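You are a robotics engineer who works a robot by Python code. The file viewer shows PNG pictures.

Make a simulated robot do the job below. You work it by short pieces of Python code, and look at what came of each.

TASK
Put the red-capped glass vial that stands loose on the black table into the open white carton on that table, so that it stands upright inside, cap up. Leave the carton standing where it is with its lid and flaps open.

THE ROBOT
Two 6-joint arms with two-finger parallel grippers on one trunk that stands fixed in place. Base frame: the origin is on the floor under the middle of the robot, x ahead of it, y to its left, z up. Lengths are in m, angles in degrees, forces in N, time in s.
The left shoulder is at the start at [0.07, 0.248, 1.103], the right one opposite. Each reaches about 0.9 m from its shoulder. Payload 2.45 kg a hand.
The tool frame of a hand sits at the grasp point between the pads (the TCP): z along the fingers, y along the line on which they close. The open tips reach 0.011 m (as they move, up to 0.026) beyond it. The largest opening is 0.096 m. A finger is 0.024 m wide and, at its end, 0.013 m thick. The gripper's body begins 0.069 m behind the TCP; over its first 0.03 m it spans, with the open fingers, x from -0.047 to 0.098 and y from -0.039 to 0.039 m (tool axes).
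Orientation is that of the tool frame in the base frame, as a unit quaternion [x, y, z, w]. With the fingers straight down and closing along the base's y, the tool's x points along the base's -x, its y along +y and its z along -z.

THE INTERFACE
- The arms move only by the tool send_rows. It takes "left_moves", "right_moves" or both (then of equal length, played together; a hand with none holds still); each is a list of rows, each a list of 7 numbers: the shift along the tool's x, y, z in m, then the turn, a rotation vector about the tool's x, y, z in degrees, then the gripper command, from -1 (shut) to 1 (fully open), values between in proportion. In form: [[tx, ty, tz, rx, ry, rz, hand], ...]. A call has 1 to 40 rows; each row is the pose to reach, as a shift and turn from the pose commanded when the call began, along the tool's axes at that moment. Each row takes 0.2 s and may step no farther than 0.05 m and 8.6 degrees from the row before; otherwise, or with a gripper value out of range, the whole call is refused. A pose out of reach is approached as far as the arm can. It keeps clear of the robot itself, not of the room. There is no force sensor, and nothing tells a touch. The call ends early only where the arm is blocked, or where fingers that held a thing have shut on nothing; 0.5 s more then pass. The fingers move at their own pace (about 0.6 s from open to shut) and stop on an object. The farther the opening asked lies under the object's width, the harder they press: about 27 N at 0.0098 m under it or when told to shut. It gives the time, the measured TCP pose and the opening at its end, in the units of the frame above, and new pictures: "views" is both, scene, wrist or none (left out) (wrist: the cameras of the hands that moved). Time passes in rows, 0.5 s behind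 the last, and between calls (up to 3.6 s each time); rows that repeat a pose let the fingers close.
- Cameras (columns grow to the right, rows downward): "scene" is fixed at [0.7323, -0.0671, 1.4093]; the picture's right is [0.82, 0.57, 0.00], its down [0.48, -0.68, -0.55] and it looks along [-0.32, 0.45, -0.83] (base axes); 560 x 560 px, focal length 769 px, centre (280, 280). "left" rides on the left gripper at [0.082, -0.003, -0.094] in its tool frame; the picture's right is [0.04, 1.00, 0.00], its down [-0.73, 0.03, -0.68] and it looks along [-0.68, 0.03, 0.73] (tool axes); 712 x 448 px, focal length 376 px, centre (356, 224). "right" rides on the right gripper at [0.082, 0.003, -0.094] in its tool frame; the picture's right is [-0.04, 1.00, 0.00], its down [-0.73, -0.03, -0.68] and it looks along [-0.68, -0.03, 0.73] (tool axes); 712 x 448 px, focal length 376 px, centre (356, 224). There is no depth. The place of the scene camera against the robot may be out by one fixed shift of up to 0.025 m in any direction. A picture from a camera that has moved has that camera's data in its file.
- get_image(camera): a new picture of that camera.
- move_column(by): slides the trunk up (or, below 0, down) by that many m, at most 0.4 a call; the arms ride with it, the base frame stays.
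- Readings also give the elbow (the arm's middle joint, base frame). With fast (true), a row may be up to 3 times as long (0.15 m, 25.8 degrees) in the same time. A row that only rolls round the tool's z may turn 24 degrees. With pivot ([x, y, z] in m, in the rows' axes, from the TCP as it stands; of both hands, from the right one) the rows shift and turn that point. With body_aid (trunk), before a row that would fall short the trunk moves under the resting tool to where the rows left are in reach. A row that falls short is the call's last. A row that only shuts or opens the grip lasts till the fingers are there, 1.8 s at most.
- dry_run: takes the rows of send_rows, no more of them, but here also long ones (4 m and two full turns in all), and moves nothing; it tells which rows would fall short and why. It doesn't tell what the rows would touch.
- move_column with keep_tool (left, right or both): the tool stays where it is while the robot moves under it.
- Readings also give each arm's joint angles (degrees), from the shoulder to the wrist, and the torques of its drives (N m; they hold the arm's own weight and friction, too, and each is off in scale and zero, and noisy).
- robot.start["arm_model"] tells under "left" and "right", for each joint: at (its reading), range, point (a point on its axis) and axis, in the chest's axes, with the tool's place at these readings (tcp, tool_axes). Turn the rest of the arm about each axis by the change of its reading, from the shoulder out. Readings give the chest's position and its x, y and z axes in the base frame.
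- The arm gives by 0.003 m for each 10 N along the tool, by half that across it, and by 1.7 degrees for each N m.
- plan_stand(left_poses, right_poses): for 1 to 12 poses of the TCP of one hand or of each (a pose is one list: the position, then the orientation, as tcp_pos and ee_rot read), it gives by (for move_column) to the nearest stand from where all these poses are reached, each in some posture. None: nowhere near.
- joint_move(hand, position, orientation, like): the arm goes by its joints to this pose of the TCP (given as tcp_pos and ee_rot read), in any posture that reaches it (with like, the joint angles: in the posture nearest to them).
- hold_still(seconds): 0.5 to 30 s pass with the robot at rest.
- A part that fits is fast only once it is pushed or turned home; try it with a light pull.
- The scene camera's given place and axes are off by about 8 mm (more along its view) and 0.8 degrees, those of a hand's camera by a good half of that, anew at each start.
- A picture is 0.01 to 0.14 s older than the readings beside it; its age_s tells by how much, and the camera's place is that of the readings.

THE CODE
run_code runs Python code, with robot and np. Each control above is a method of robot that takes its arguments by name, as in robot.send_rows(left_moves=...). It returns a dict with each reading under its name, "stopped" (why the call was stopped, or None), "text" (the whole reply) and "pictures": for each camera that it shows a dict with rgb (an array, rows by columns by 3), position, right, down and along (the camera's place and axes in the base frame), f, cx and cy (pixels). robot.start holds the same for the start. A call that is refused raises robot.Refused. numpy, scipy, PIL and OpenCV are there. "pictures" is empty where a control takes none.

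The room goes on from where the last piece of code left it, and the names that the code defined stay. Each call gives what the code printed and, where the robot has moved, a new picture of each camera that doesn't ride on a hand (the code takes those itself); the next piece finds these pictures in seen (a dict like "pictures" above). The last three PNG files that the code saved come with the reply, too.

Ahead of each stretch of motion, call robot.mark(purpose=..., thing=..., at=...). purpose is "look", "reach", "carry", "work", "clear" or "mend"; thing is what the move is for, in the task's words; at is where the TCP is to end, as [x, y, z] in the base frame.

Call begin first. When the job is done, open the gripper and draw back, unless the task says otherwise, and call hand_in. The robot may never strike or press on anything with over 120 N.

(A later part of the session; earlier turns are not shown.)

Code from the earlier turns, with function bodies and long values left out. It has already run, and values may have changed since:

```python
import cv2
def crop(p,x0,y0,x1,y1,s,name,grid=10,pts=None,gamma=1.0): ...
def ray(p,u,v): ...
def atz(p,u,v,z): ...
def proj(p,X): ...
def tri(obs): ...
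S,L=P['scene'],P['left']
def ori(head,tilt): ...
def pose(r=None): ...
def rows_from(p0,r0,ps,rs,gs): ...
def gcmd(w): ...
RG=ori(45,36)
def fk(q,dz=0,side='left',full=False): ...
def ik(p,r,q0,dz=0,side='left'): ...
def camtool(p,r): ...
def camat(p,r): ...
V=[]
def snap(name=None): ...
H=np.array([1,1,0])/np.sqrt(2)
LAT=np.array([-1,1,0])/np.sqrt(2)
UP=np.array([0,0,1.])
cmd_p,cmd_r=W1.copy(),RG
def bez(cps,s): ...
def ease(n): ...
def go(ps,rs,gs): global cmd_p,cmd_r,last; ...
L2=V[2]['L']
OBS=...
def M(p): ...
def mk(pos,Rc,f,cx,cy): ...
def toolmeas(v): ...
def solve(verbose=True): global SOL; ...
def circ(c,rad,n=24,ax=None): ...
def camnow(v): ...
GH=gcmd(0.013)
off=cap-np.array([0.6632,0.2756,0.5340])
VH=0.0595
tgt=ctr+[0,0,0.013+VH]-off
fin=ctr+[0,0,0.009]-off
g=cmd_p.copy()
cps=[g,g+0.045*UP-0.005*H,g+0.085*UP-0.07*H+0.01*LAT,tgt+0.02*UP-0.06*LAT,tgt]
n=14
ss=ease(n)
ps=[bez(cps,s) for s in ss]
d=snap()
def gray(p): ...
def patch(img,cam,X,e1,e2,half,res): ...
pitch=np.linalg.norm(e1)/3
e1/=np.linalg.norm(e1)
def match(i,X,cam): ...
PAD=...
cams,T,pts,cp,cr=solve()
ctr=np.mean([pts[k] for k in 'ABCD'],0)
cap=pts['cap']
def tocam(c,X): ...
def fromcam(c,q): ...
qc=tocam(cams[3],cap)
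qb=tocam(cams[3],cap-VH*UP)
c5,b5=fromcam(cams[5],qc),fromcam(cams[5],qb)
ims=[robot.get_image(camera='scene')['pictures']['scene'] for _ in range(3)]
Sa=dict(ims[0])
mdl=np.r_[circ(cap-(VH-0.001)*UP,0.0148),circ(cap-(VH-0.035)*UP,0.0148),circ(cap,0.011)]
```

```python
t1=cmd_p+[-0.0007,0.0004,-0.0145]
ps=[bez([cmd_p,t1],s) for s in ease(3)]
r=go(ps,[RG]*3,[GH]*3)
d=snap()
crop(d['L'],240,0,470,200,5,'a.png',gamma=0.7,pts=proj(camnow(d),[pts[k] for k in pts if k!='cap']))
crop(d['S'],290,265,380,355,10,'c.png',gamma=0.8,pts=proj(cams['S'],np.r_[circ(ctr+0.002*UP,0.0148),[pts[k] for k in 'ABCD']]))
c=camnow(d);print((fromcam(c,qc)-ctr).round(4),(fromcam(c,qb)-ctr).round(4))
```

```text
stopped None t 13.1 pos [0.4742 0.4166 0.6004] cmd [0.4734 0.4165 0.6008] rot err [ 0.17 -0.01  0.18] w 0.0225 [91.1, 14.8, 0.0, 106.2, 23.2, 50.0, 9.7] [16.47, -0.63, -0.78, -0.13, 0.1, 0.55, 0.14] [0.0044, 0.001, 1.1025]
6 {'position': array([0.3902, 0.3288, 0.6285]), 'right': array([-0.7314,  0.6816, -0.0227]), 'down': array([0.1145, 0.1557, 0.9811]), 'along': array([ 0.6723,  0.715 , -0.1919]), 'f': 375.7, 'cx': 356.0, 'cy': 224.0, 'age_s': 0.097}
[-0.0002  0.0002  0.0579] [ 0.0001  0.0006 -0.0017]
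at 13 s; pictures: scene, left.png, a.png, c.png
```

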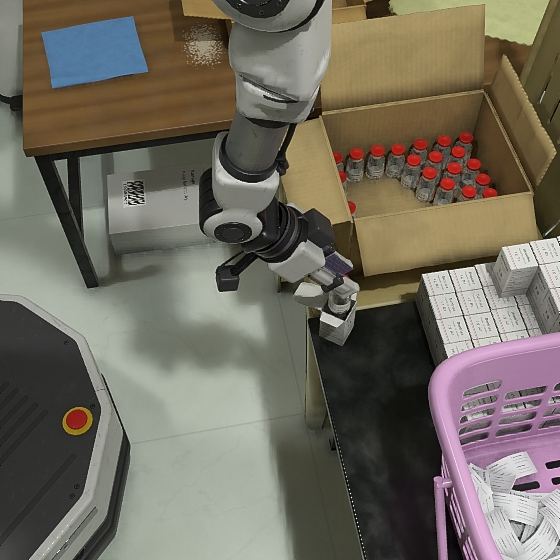

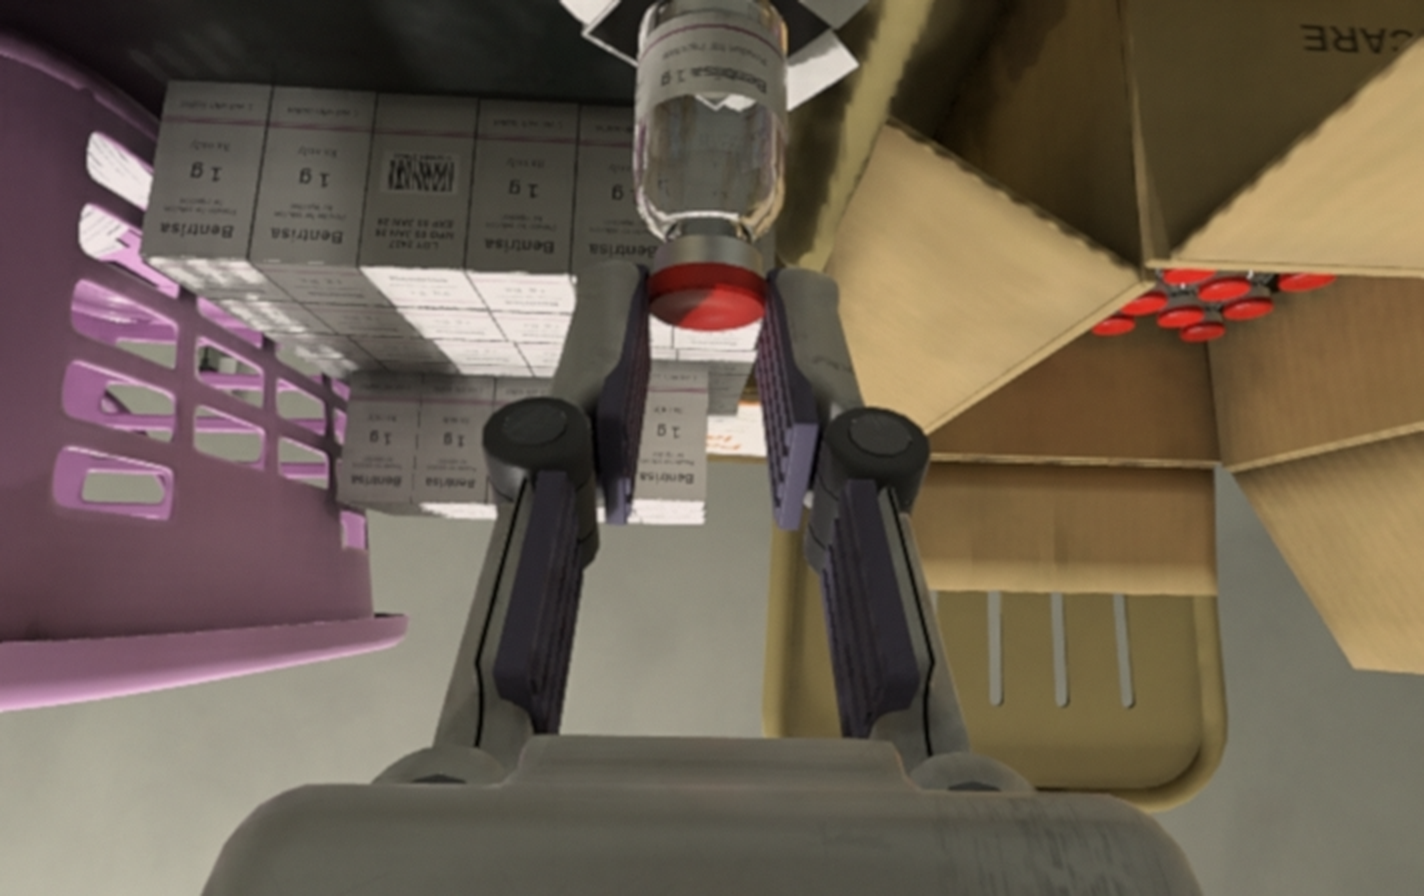

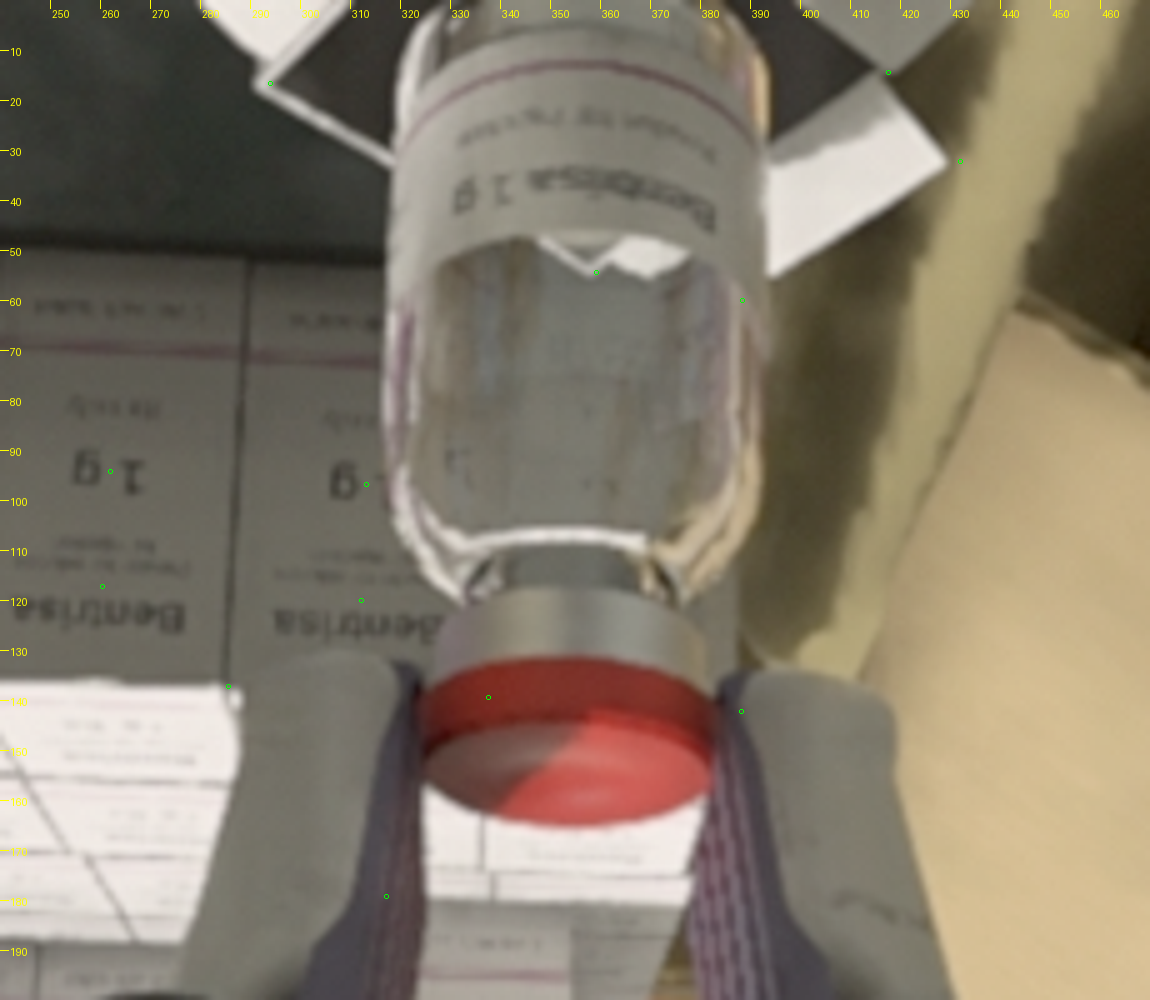

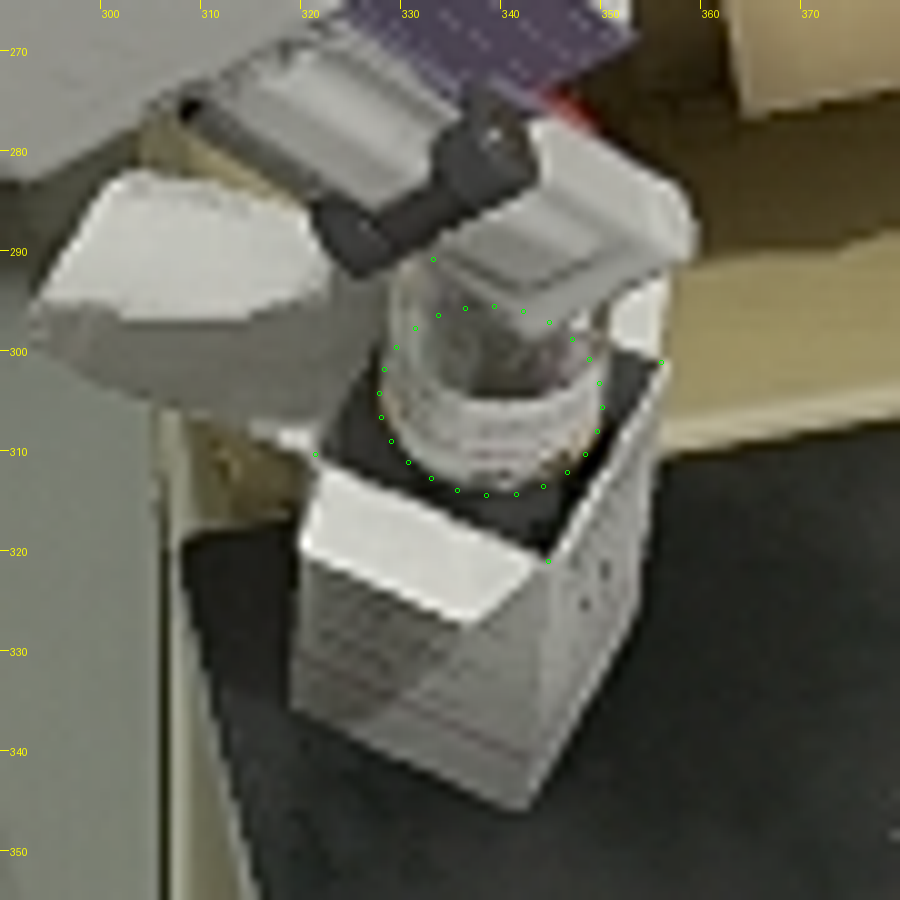

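```python
a=cmd_p.copy();t2=a-0.0006*LAT+[0,0,-0.048]
ps=[a-0.0006*LAT*min(1,(i+1)/2)+[0,0,-0.048*s] for i,s in enumerate(ease(7))]
r=go(ps,[RG]*7,[GH]*7)
d=snap()
crop(d['L'],240,50,470,250,5,'a.png',gamma=0.7,pts=proj(camnow(d),[pts[k] for k in pts if k in 'ABCD' or k.startswith('flap')]))
crop(d['S'],280,265,380,355,10,'c.png',gamma=0.8,pts=proj(cams['S'],[pts[k] for k in 'ABCD']))
c=camnow(d);print((fromcam(c,qc)-ctr).round(4),(fromcam(c,qb)-ctr).round(4))
```

```text
stopped None t 14.7 pos [0.4734 0.4153 0.5538] cmd [0.4738 0.4161 0.5528] rot err [ 0.2  -0.    0.08] w 0.0225 [83.6, 12.8, 0.0, 97.9, 23.4, 48.2, 11.8] [16.7, 0.1, -0.43, 0.12, -0.08, 0.69, 0.15] [0.0045, 0.0009, 1.1025]
7 {'position': array([0.3883, 0.3283, 0.5803]), 'right': array([-0.7296,  0.6836, -0.0224]), 'down': array([0.1149, 0.1546, 0.9813]), 'along': array([ 0.6742,  0.7134, -0.1913]), 'f': 375.7, 'cx': 356.0, 'cy': 224.0, 'age_s': 0.075}
[-0.0014 -0.0008  0.0105] [-0.0011 -0.0004 -0.049 ]
at 15 s; pictures: scene, left.png, a.png, c.png
```

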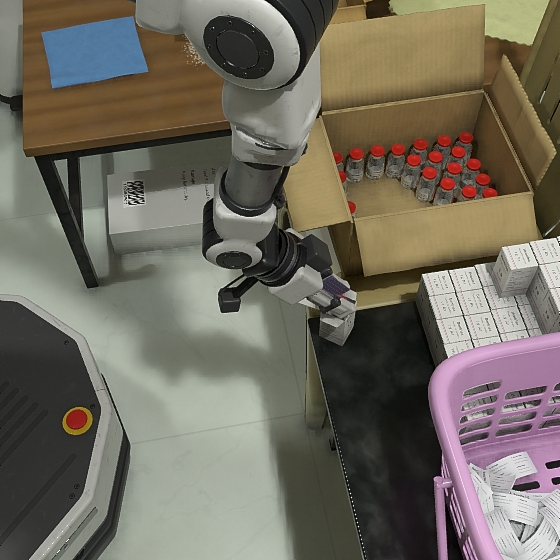

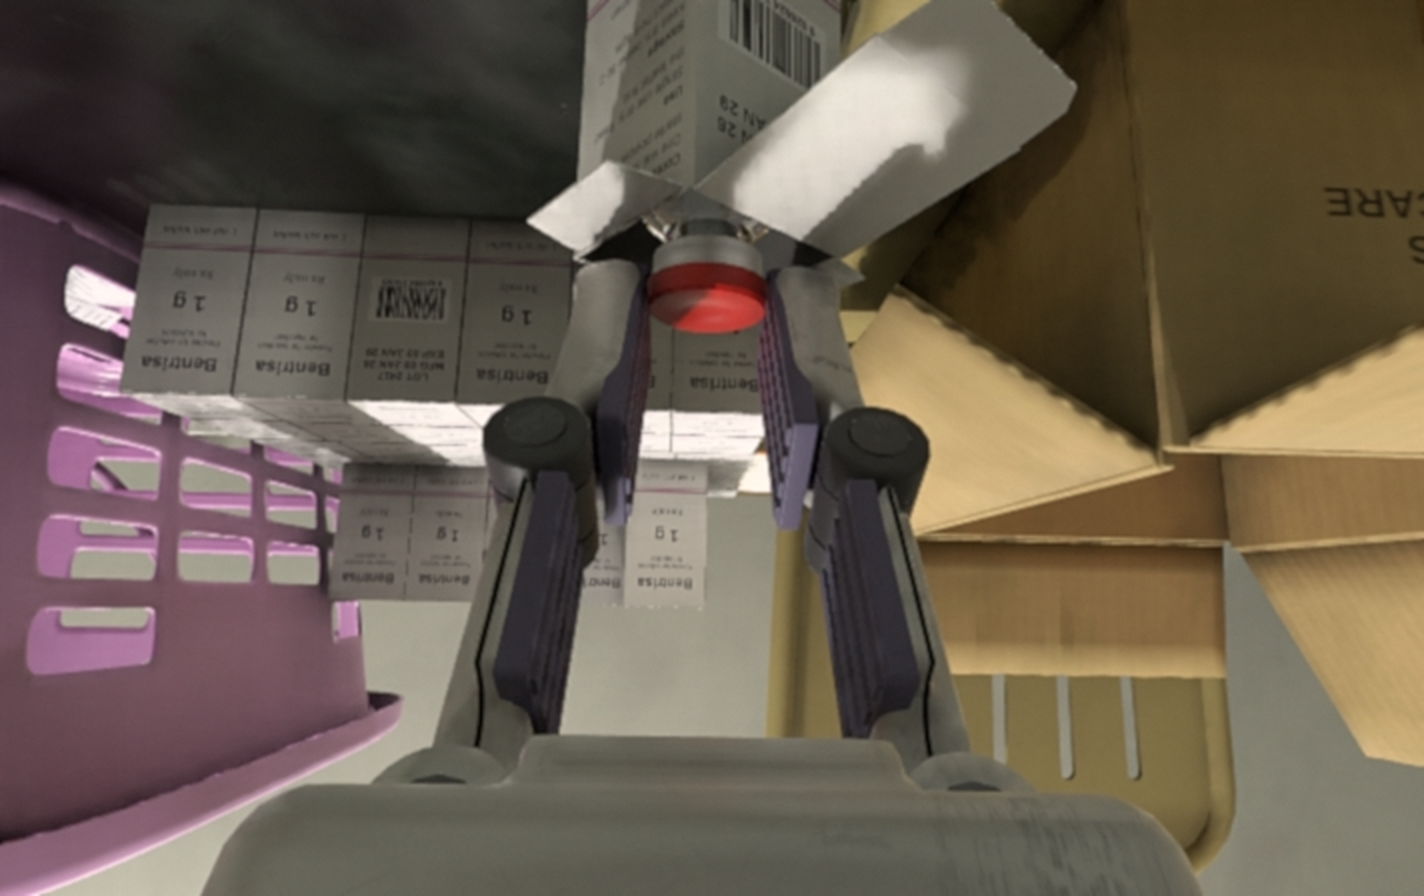

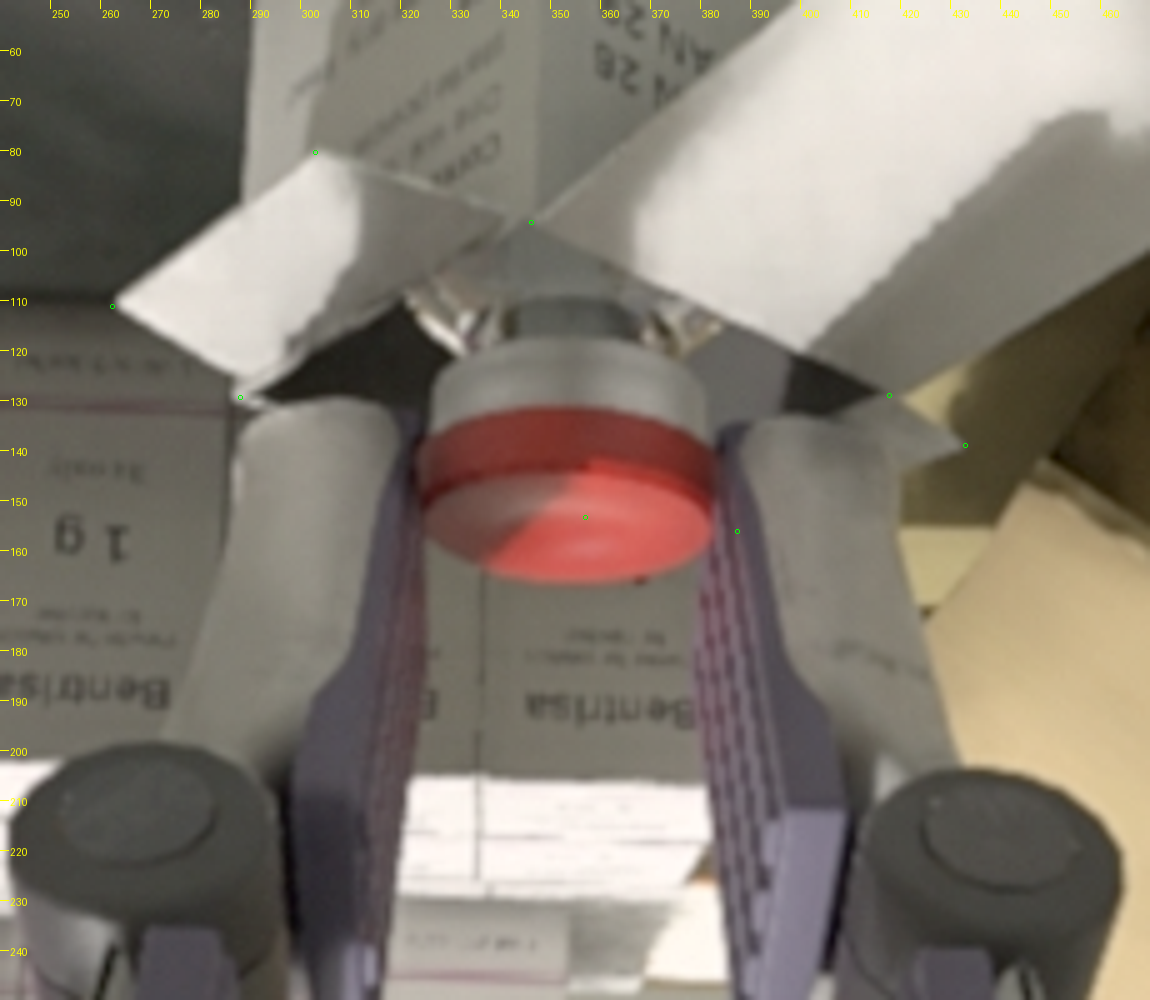

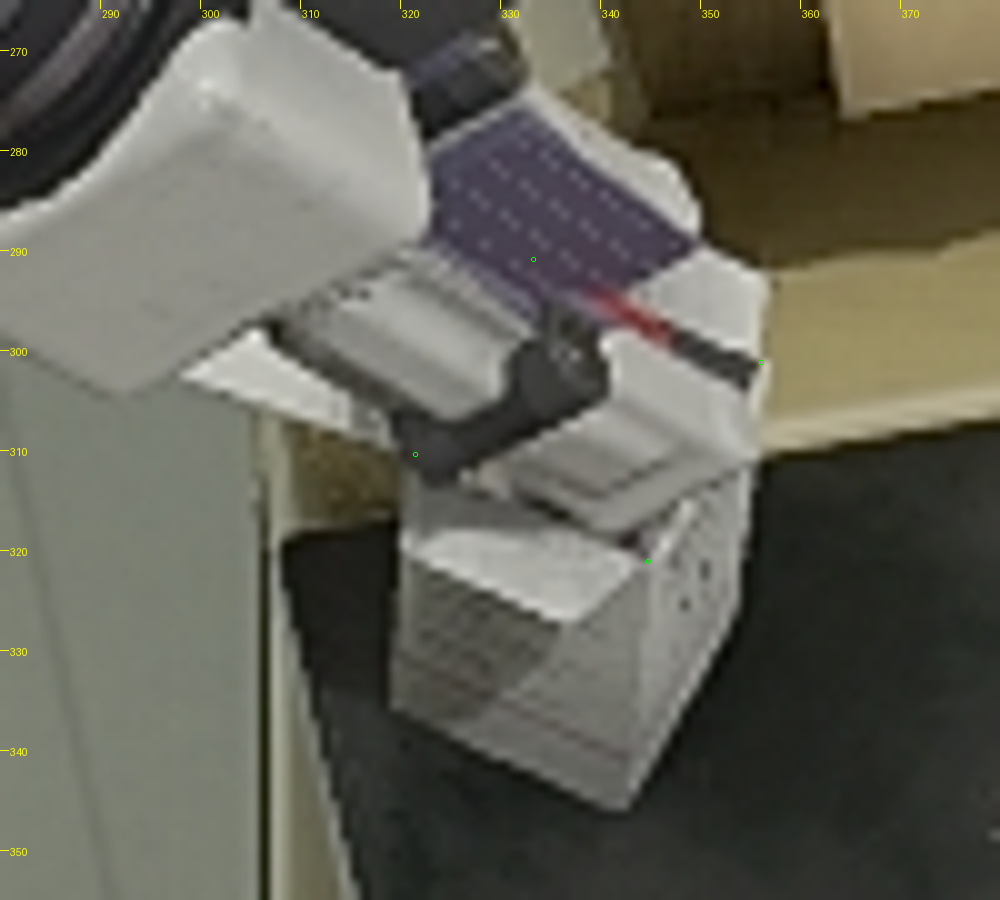

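```python
a=cmd_p.copy();end=a+0.085*UP-0.075*H
robot.mark(purpose='clear',thing='red-capped glass vial in the open white carton',at=end.tolist())
ps=[a,a]+[bez([a,a+0.05*UP-0.01*H,end],s) for s in ease(6)]
gs=[gcmd(0.027),gcmd(0.032)]+[gcmd(w) for w in [0.036,0.048,0.064,0.08,0.096,0.096]]
r=go(ps,[RG]*8,gs)
d=snap()
keys=[k for k in pts if k in 'ABCD' or k.startswith('flap')]
crop(d['L'],260,0,490,130,5,'a.png',gamma=0.7,pts=proj(camnow(d),[pts[k] for k in keys]))
crop(d['S'],280,265,380,355,10,'c.png',gamma=0.8,pts=proj(cams['S'],np.r_[[pts[k] for k in keys],circ([ctr[0],ctr[1],cap[2]+0.0005],0.011)]))
```

```text
stopped None t 17.3 pos [0.4212 0.363  0.6382] cmd [0.4208 0.3631 0.6378] rot err [ 0.02 -0.04 -0.13] w 0.0959 [94.1, 6.9, 0.0, 121.0, 25.3, 59.6, 18.7] [15.3, 0.37, -0.56, 1.47, 0.18, 0.51, 0.07] [0.0043, 0.0006, 1.1025]
8 {'position': array([0.3365, 0.2758, 0.6653]), 'right': array([-0.7283,  0.6847, -0.0236]), 'down': array([0.1175, 0.1588, 0.9803]), 'along': array([ 0.6751,  0.7113, -0.1961]), 'f': 375.7, 'cx': 356.0, 'cy': 224.0, 'age_s': 0.083}
at 17 s; pictures: scene, left.png, a.png, c.png
```

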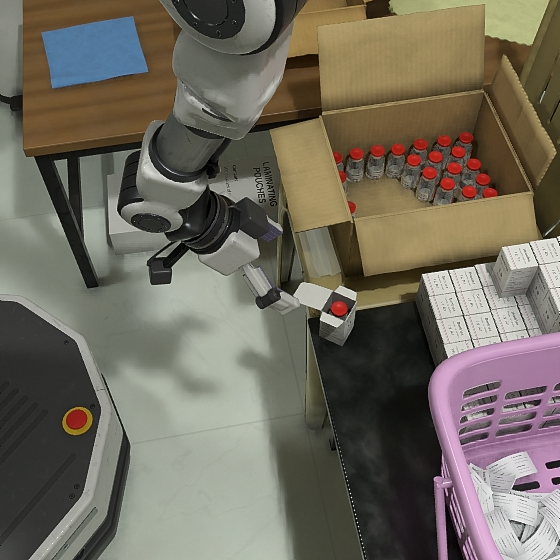

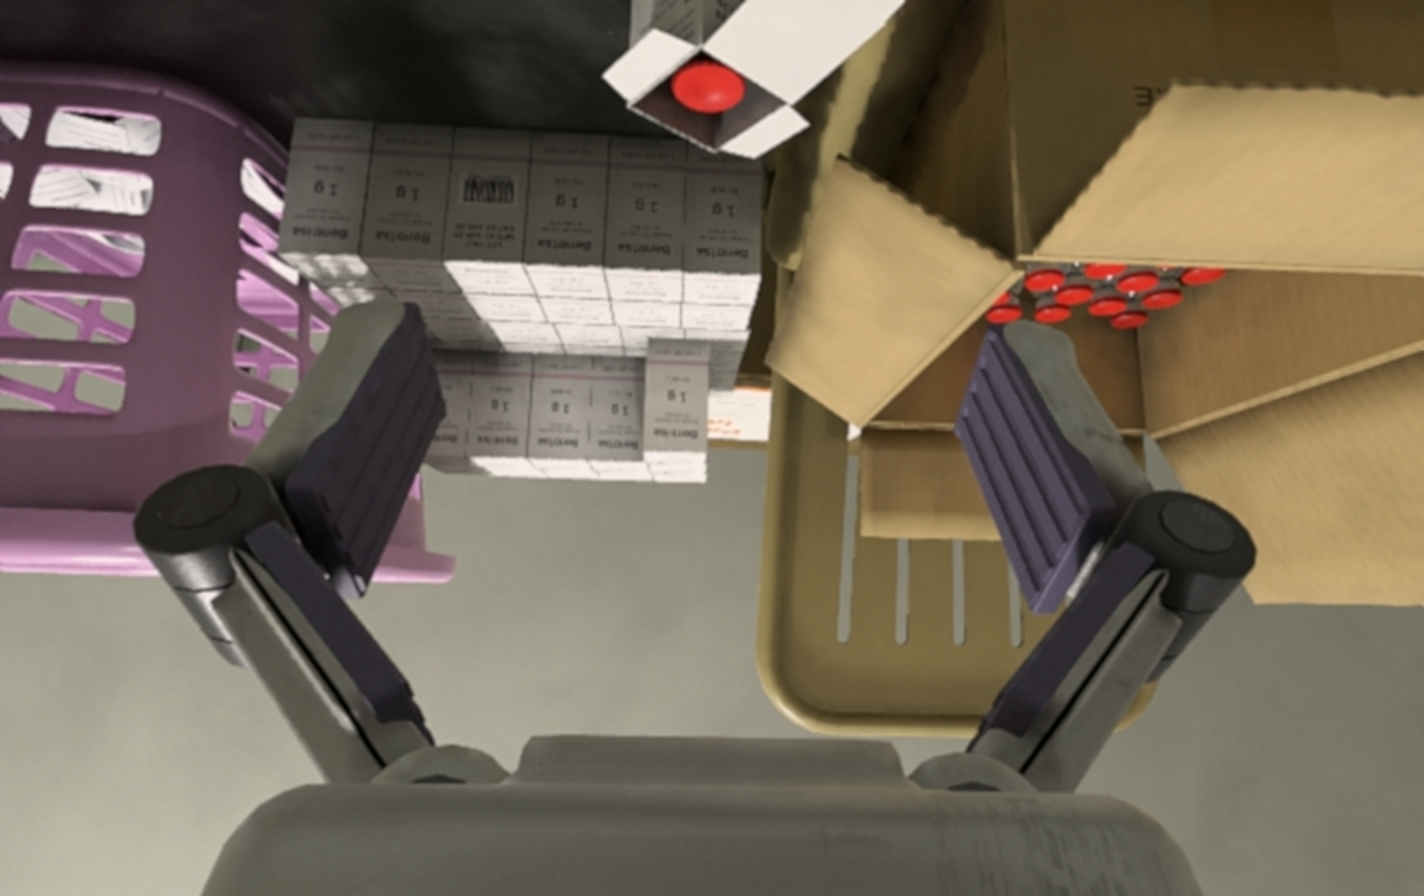

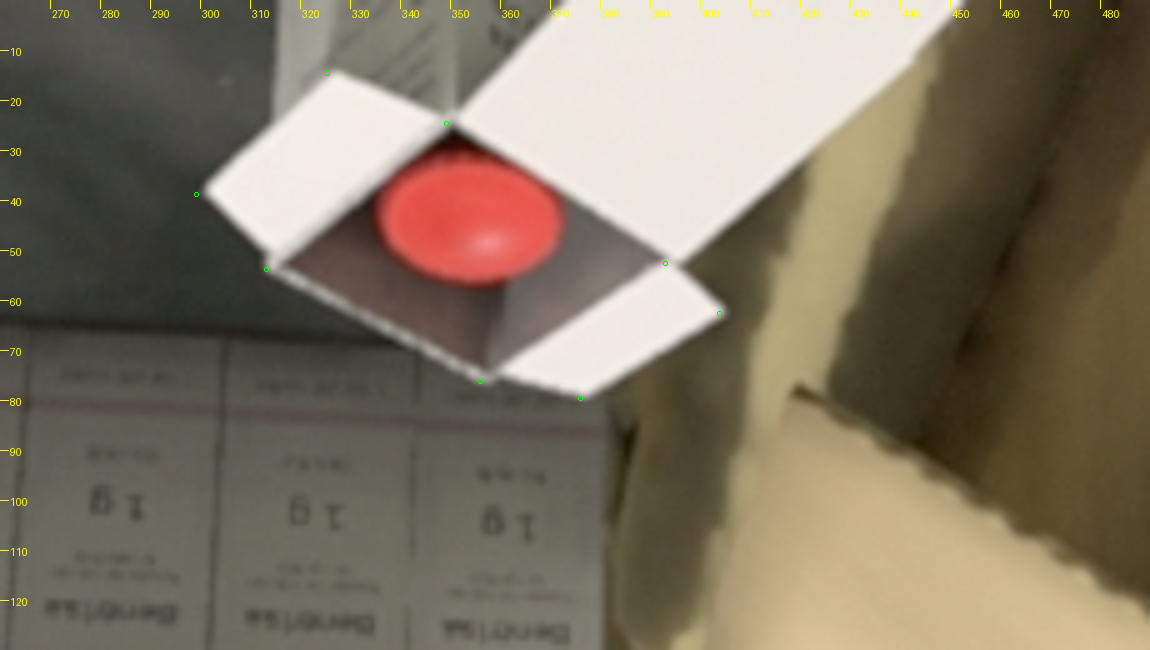

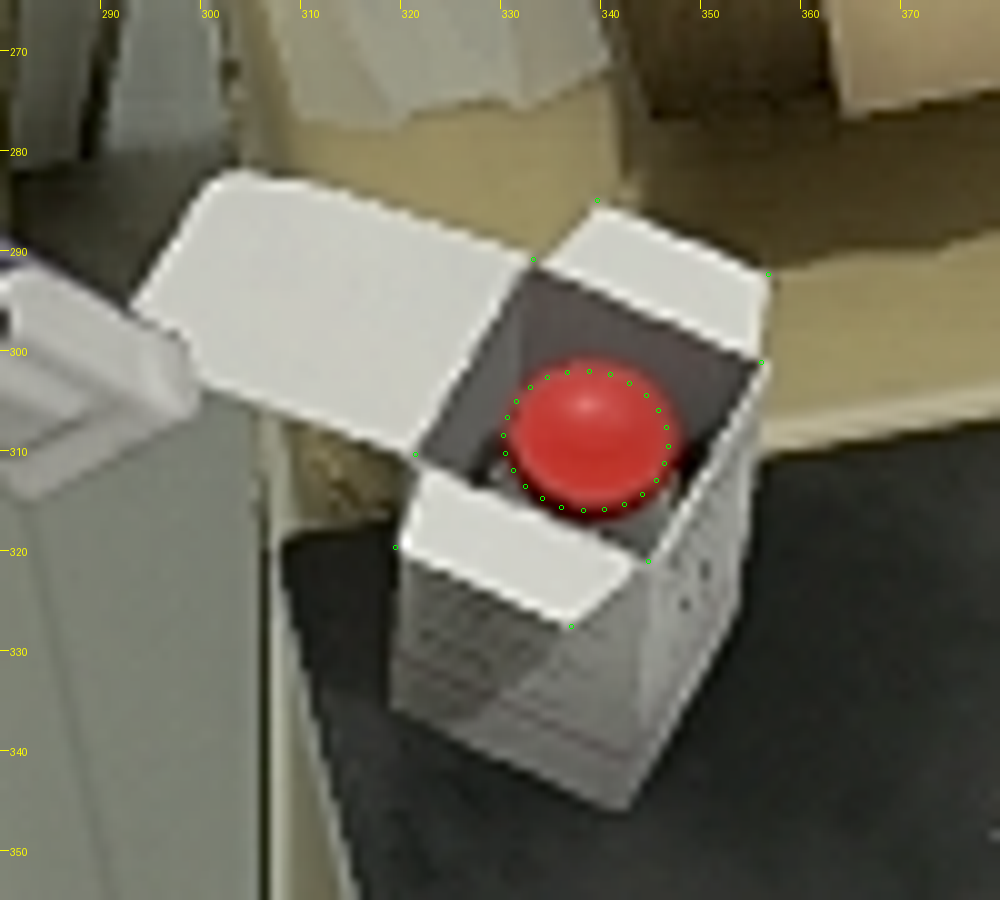

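```python
Xc,e=tri([(cams['S'],339,308.3),(camnow(d),354-1.2,44)])
print('cap now',Xc.round(4),e,'vs mouth centre',(Xc-ctr).round(4),'cap height on table',cap[2].round(4))
```

```text
cap now [0.4797 0.4218 0.5153] [array([-0. ,  0.1]), array([0.2, 0.2])] vs mouth centre [ 0.0003  0.0002 -0.0065] cap height on table 0.5132
at 17 s; pictures: none, as the robot has not moved
```

Request:
hand_in()

```text
Handed in.
```

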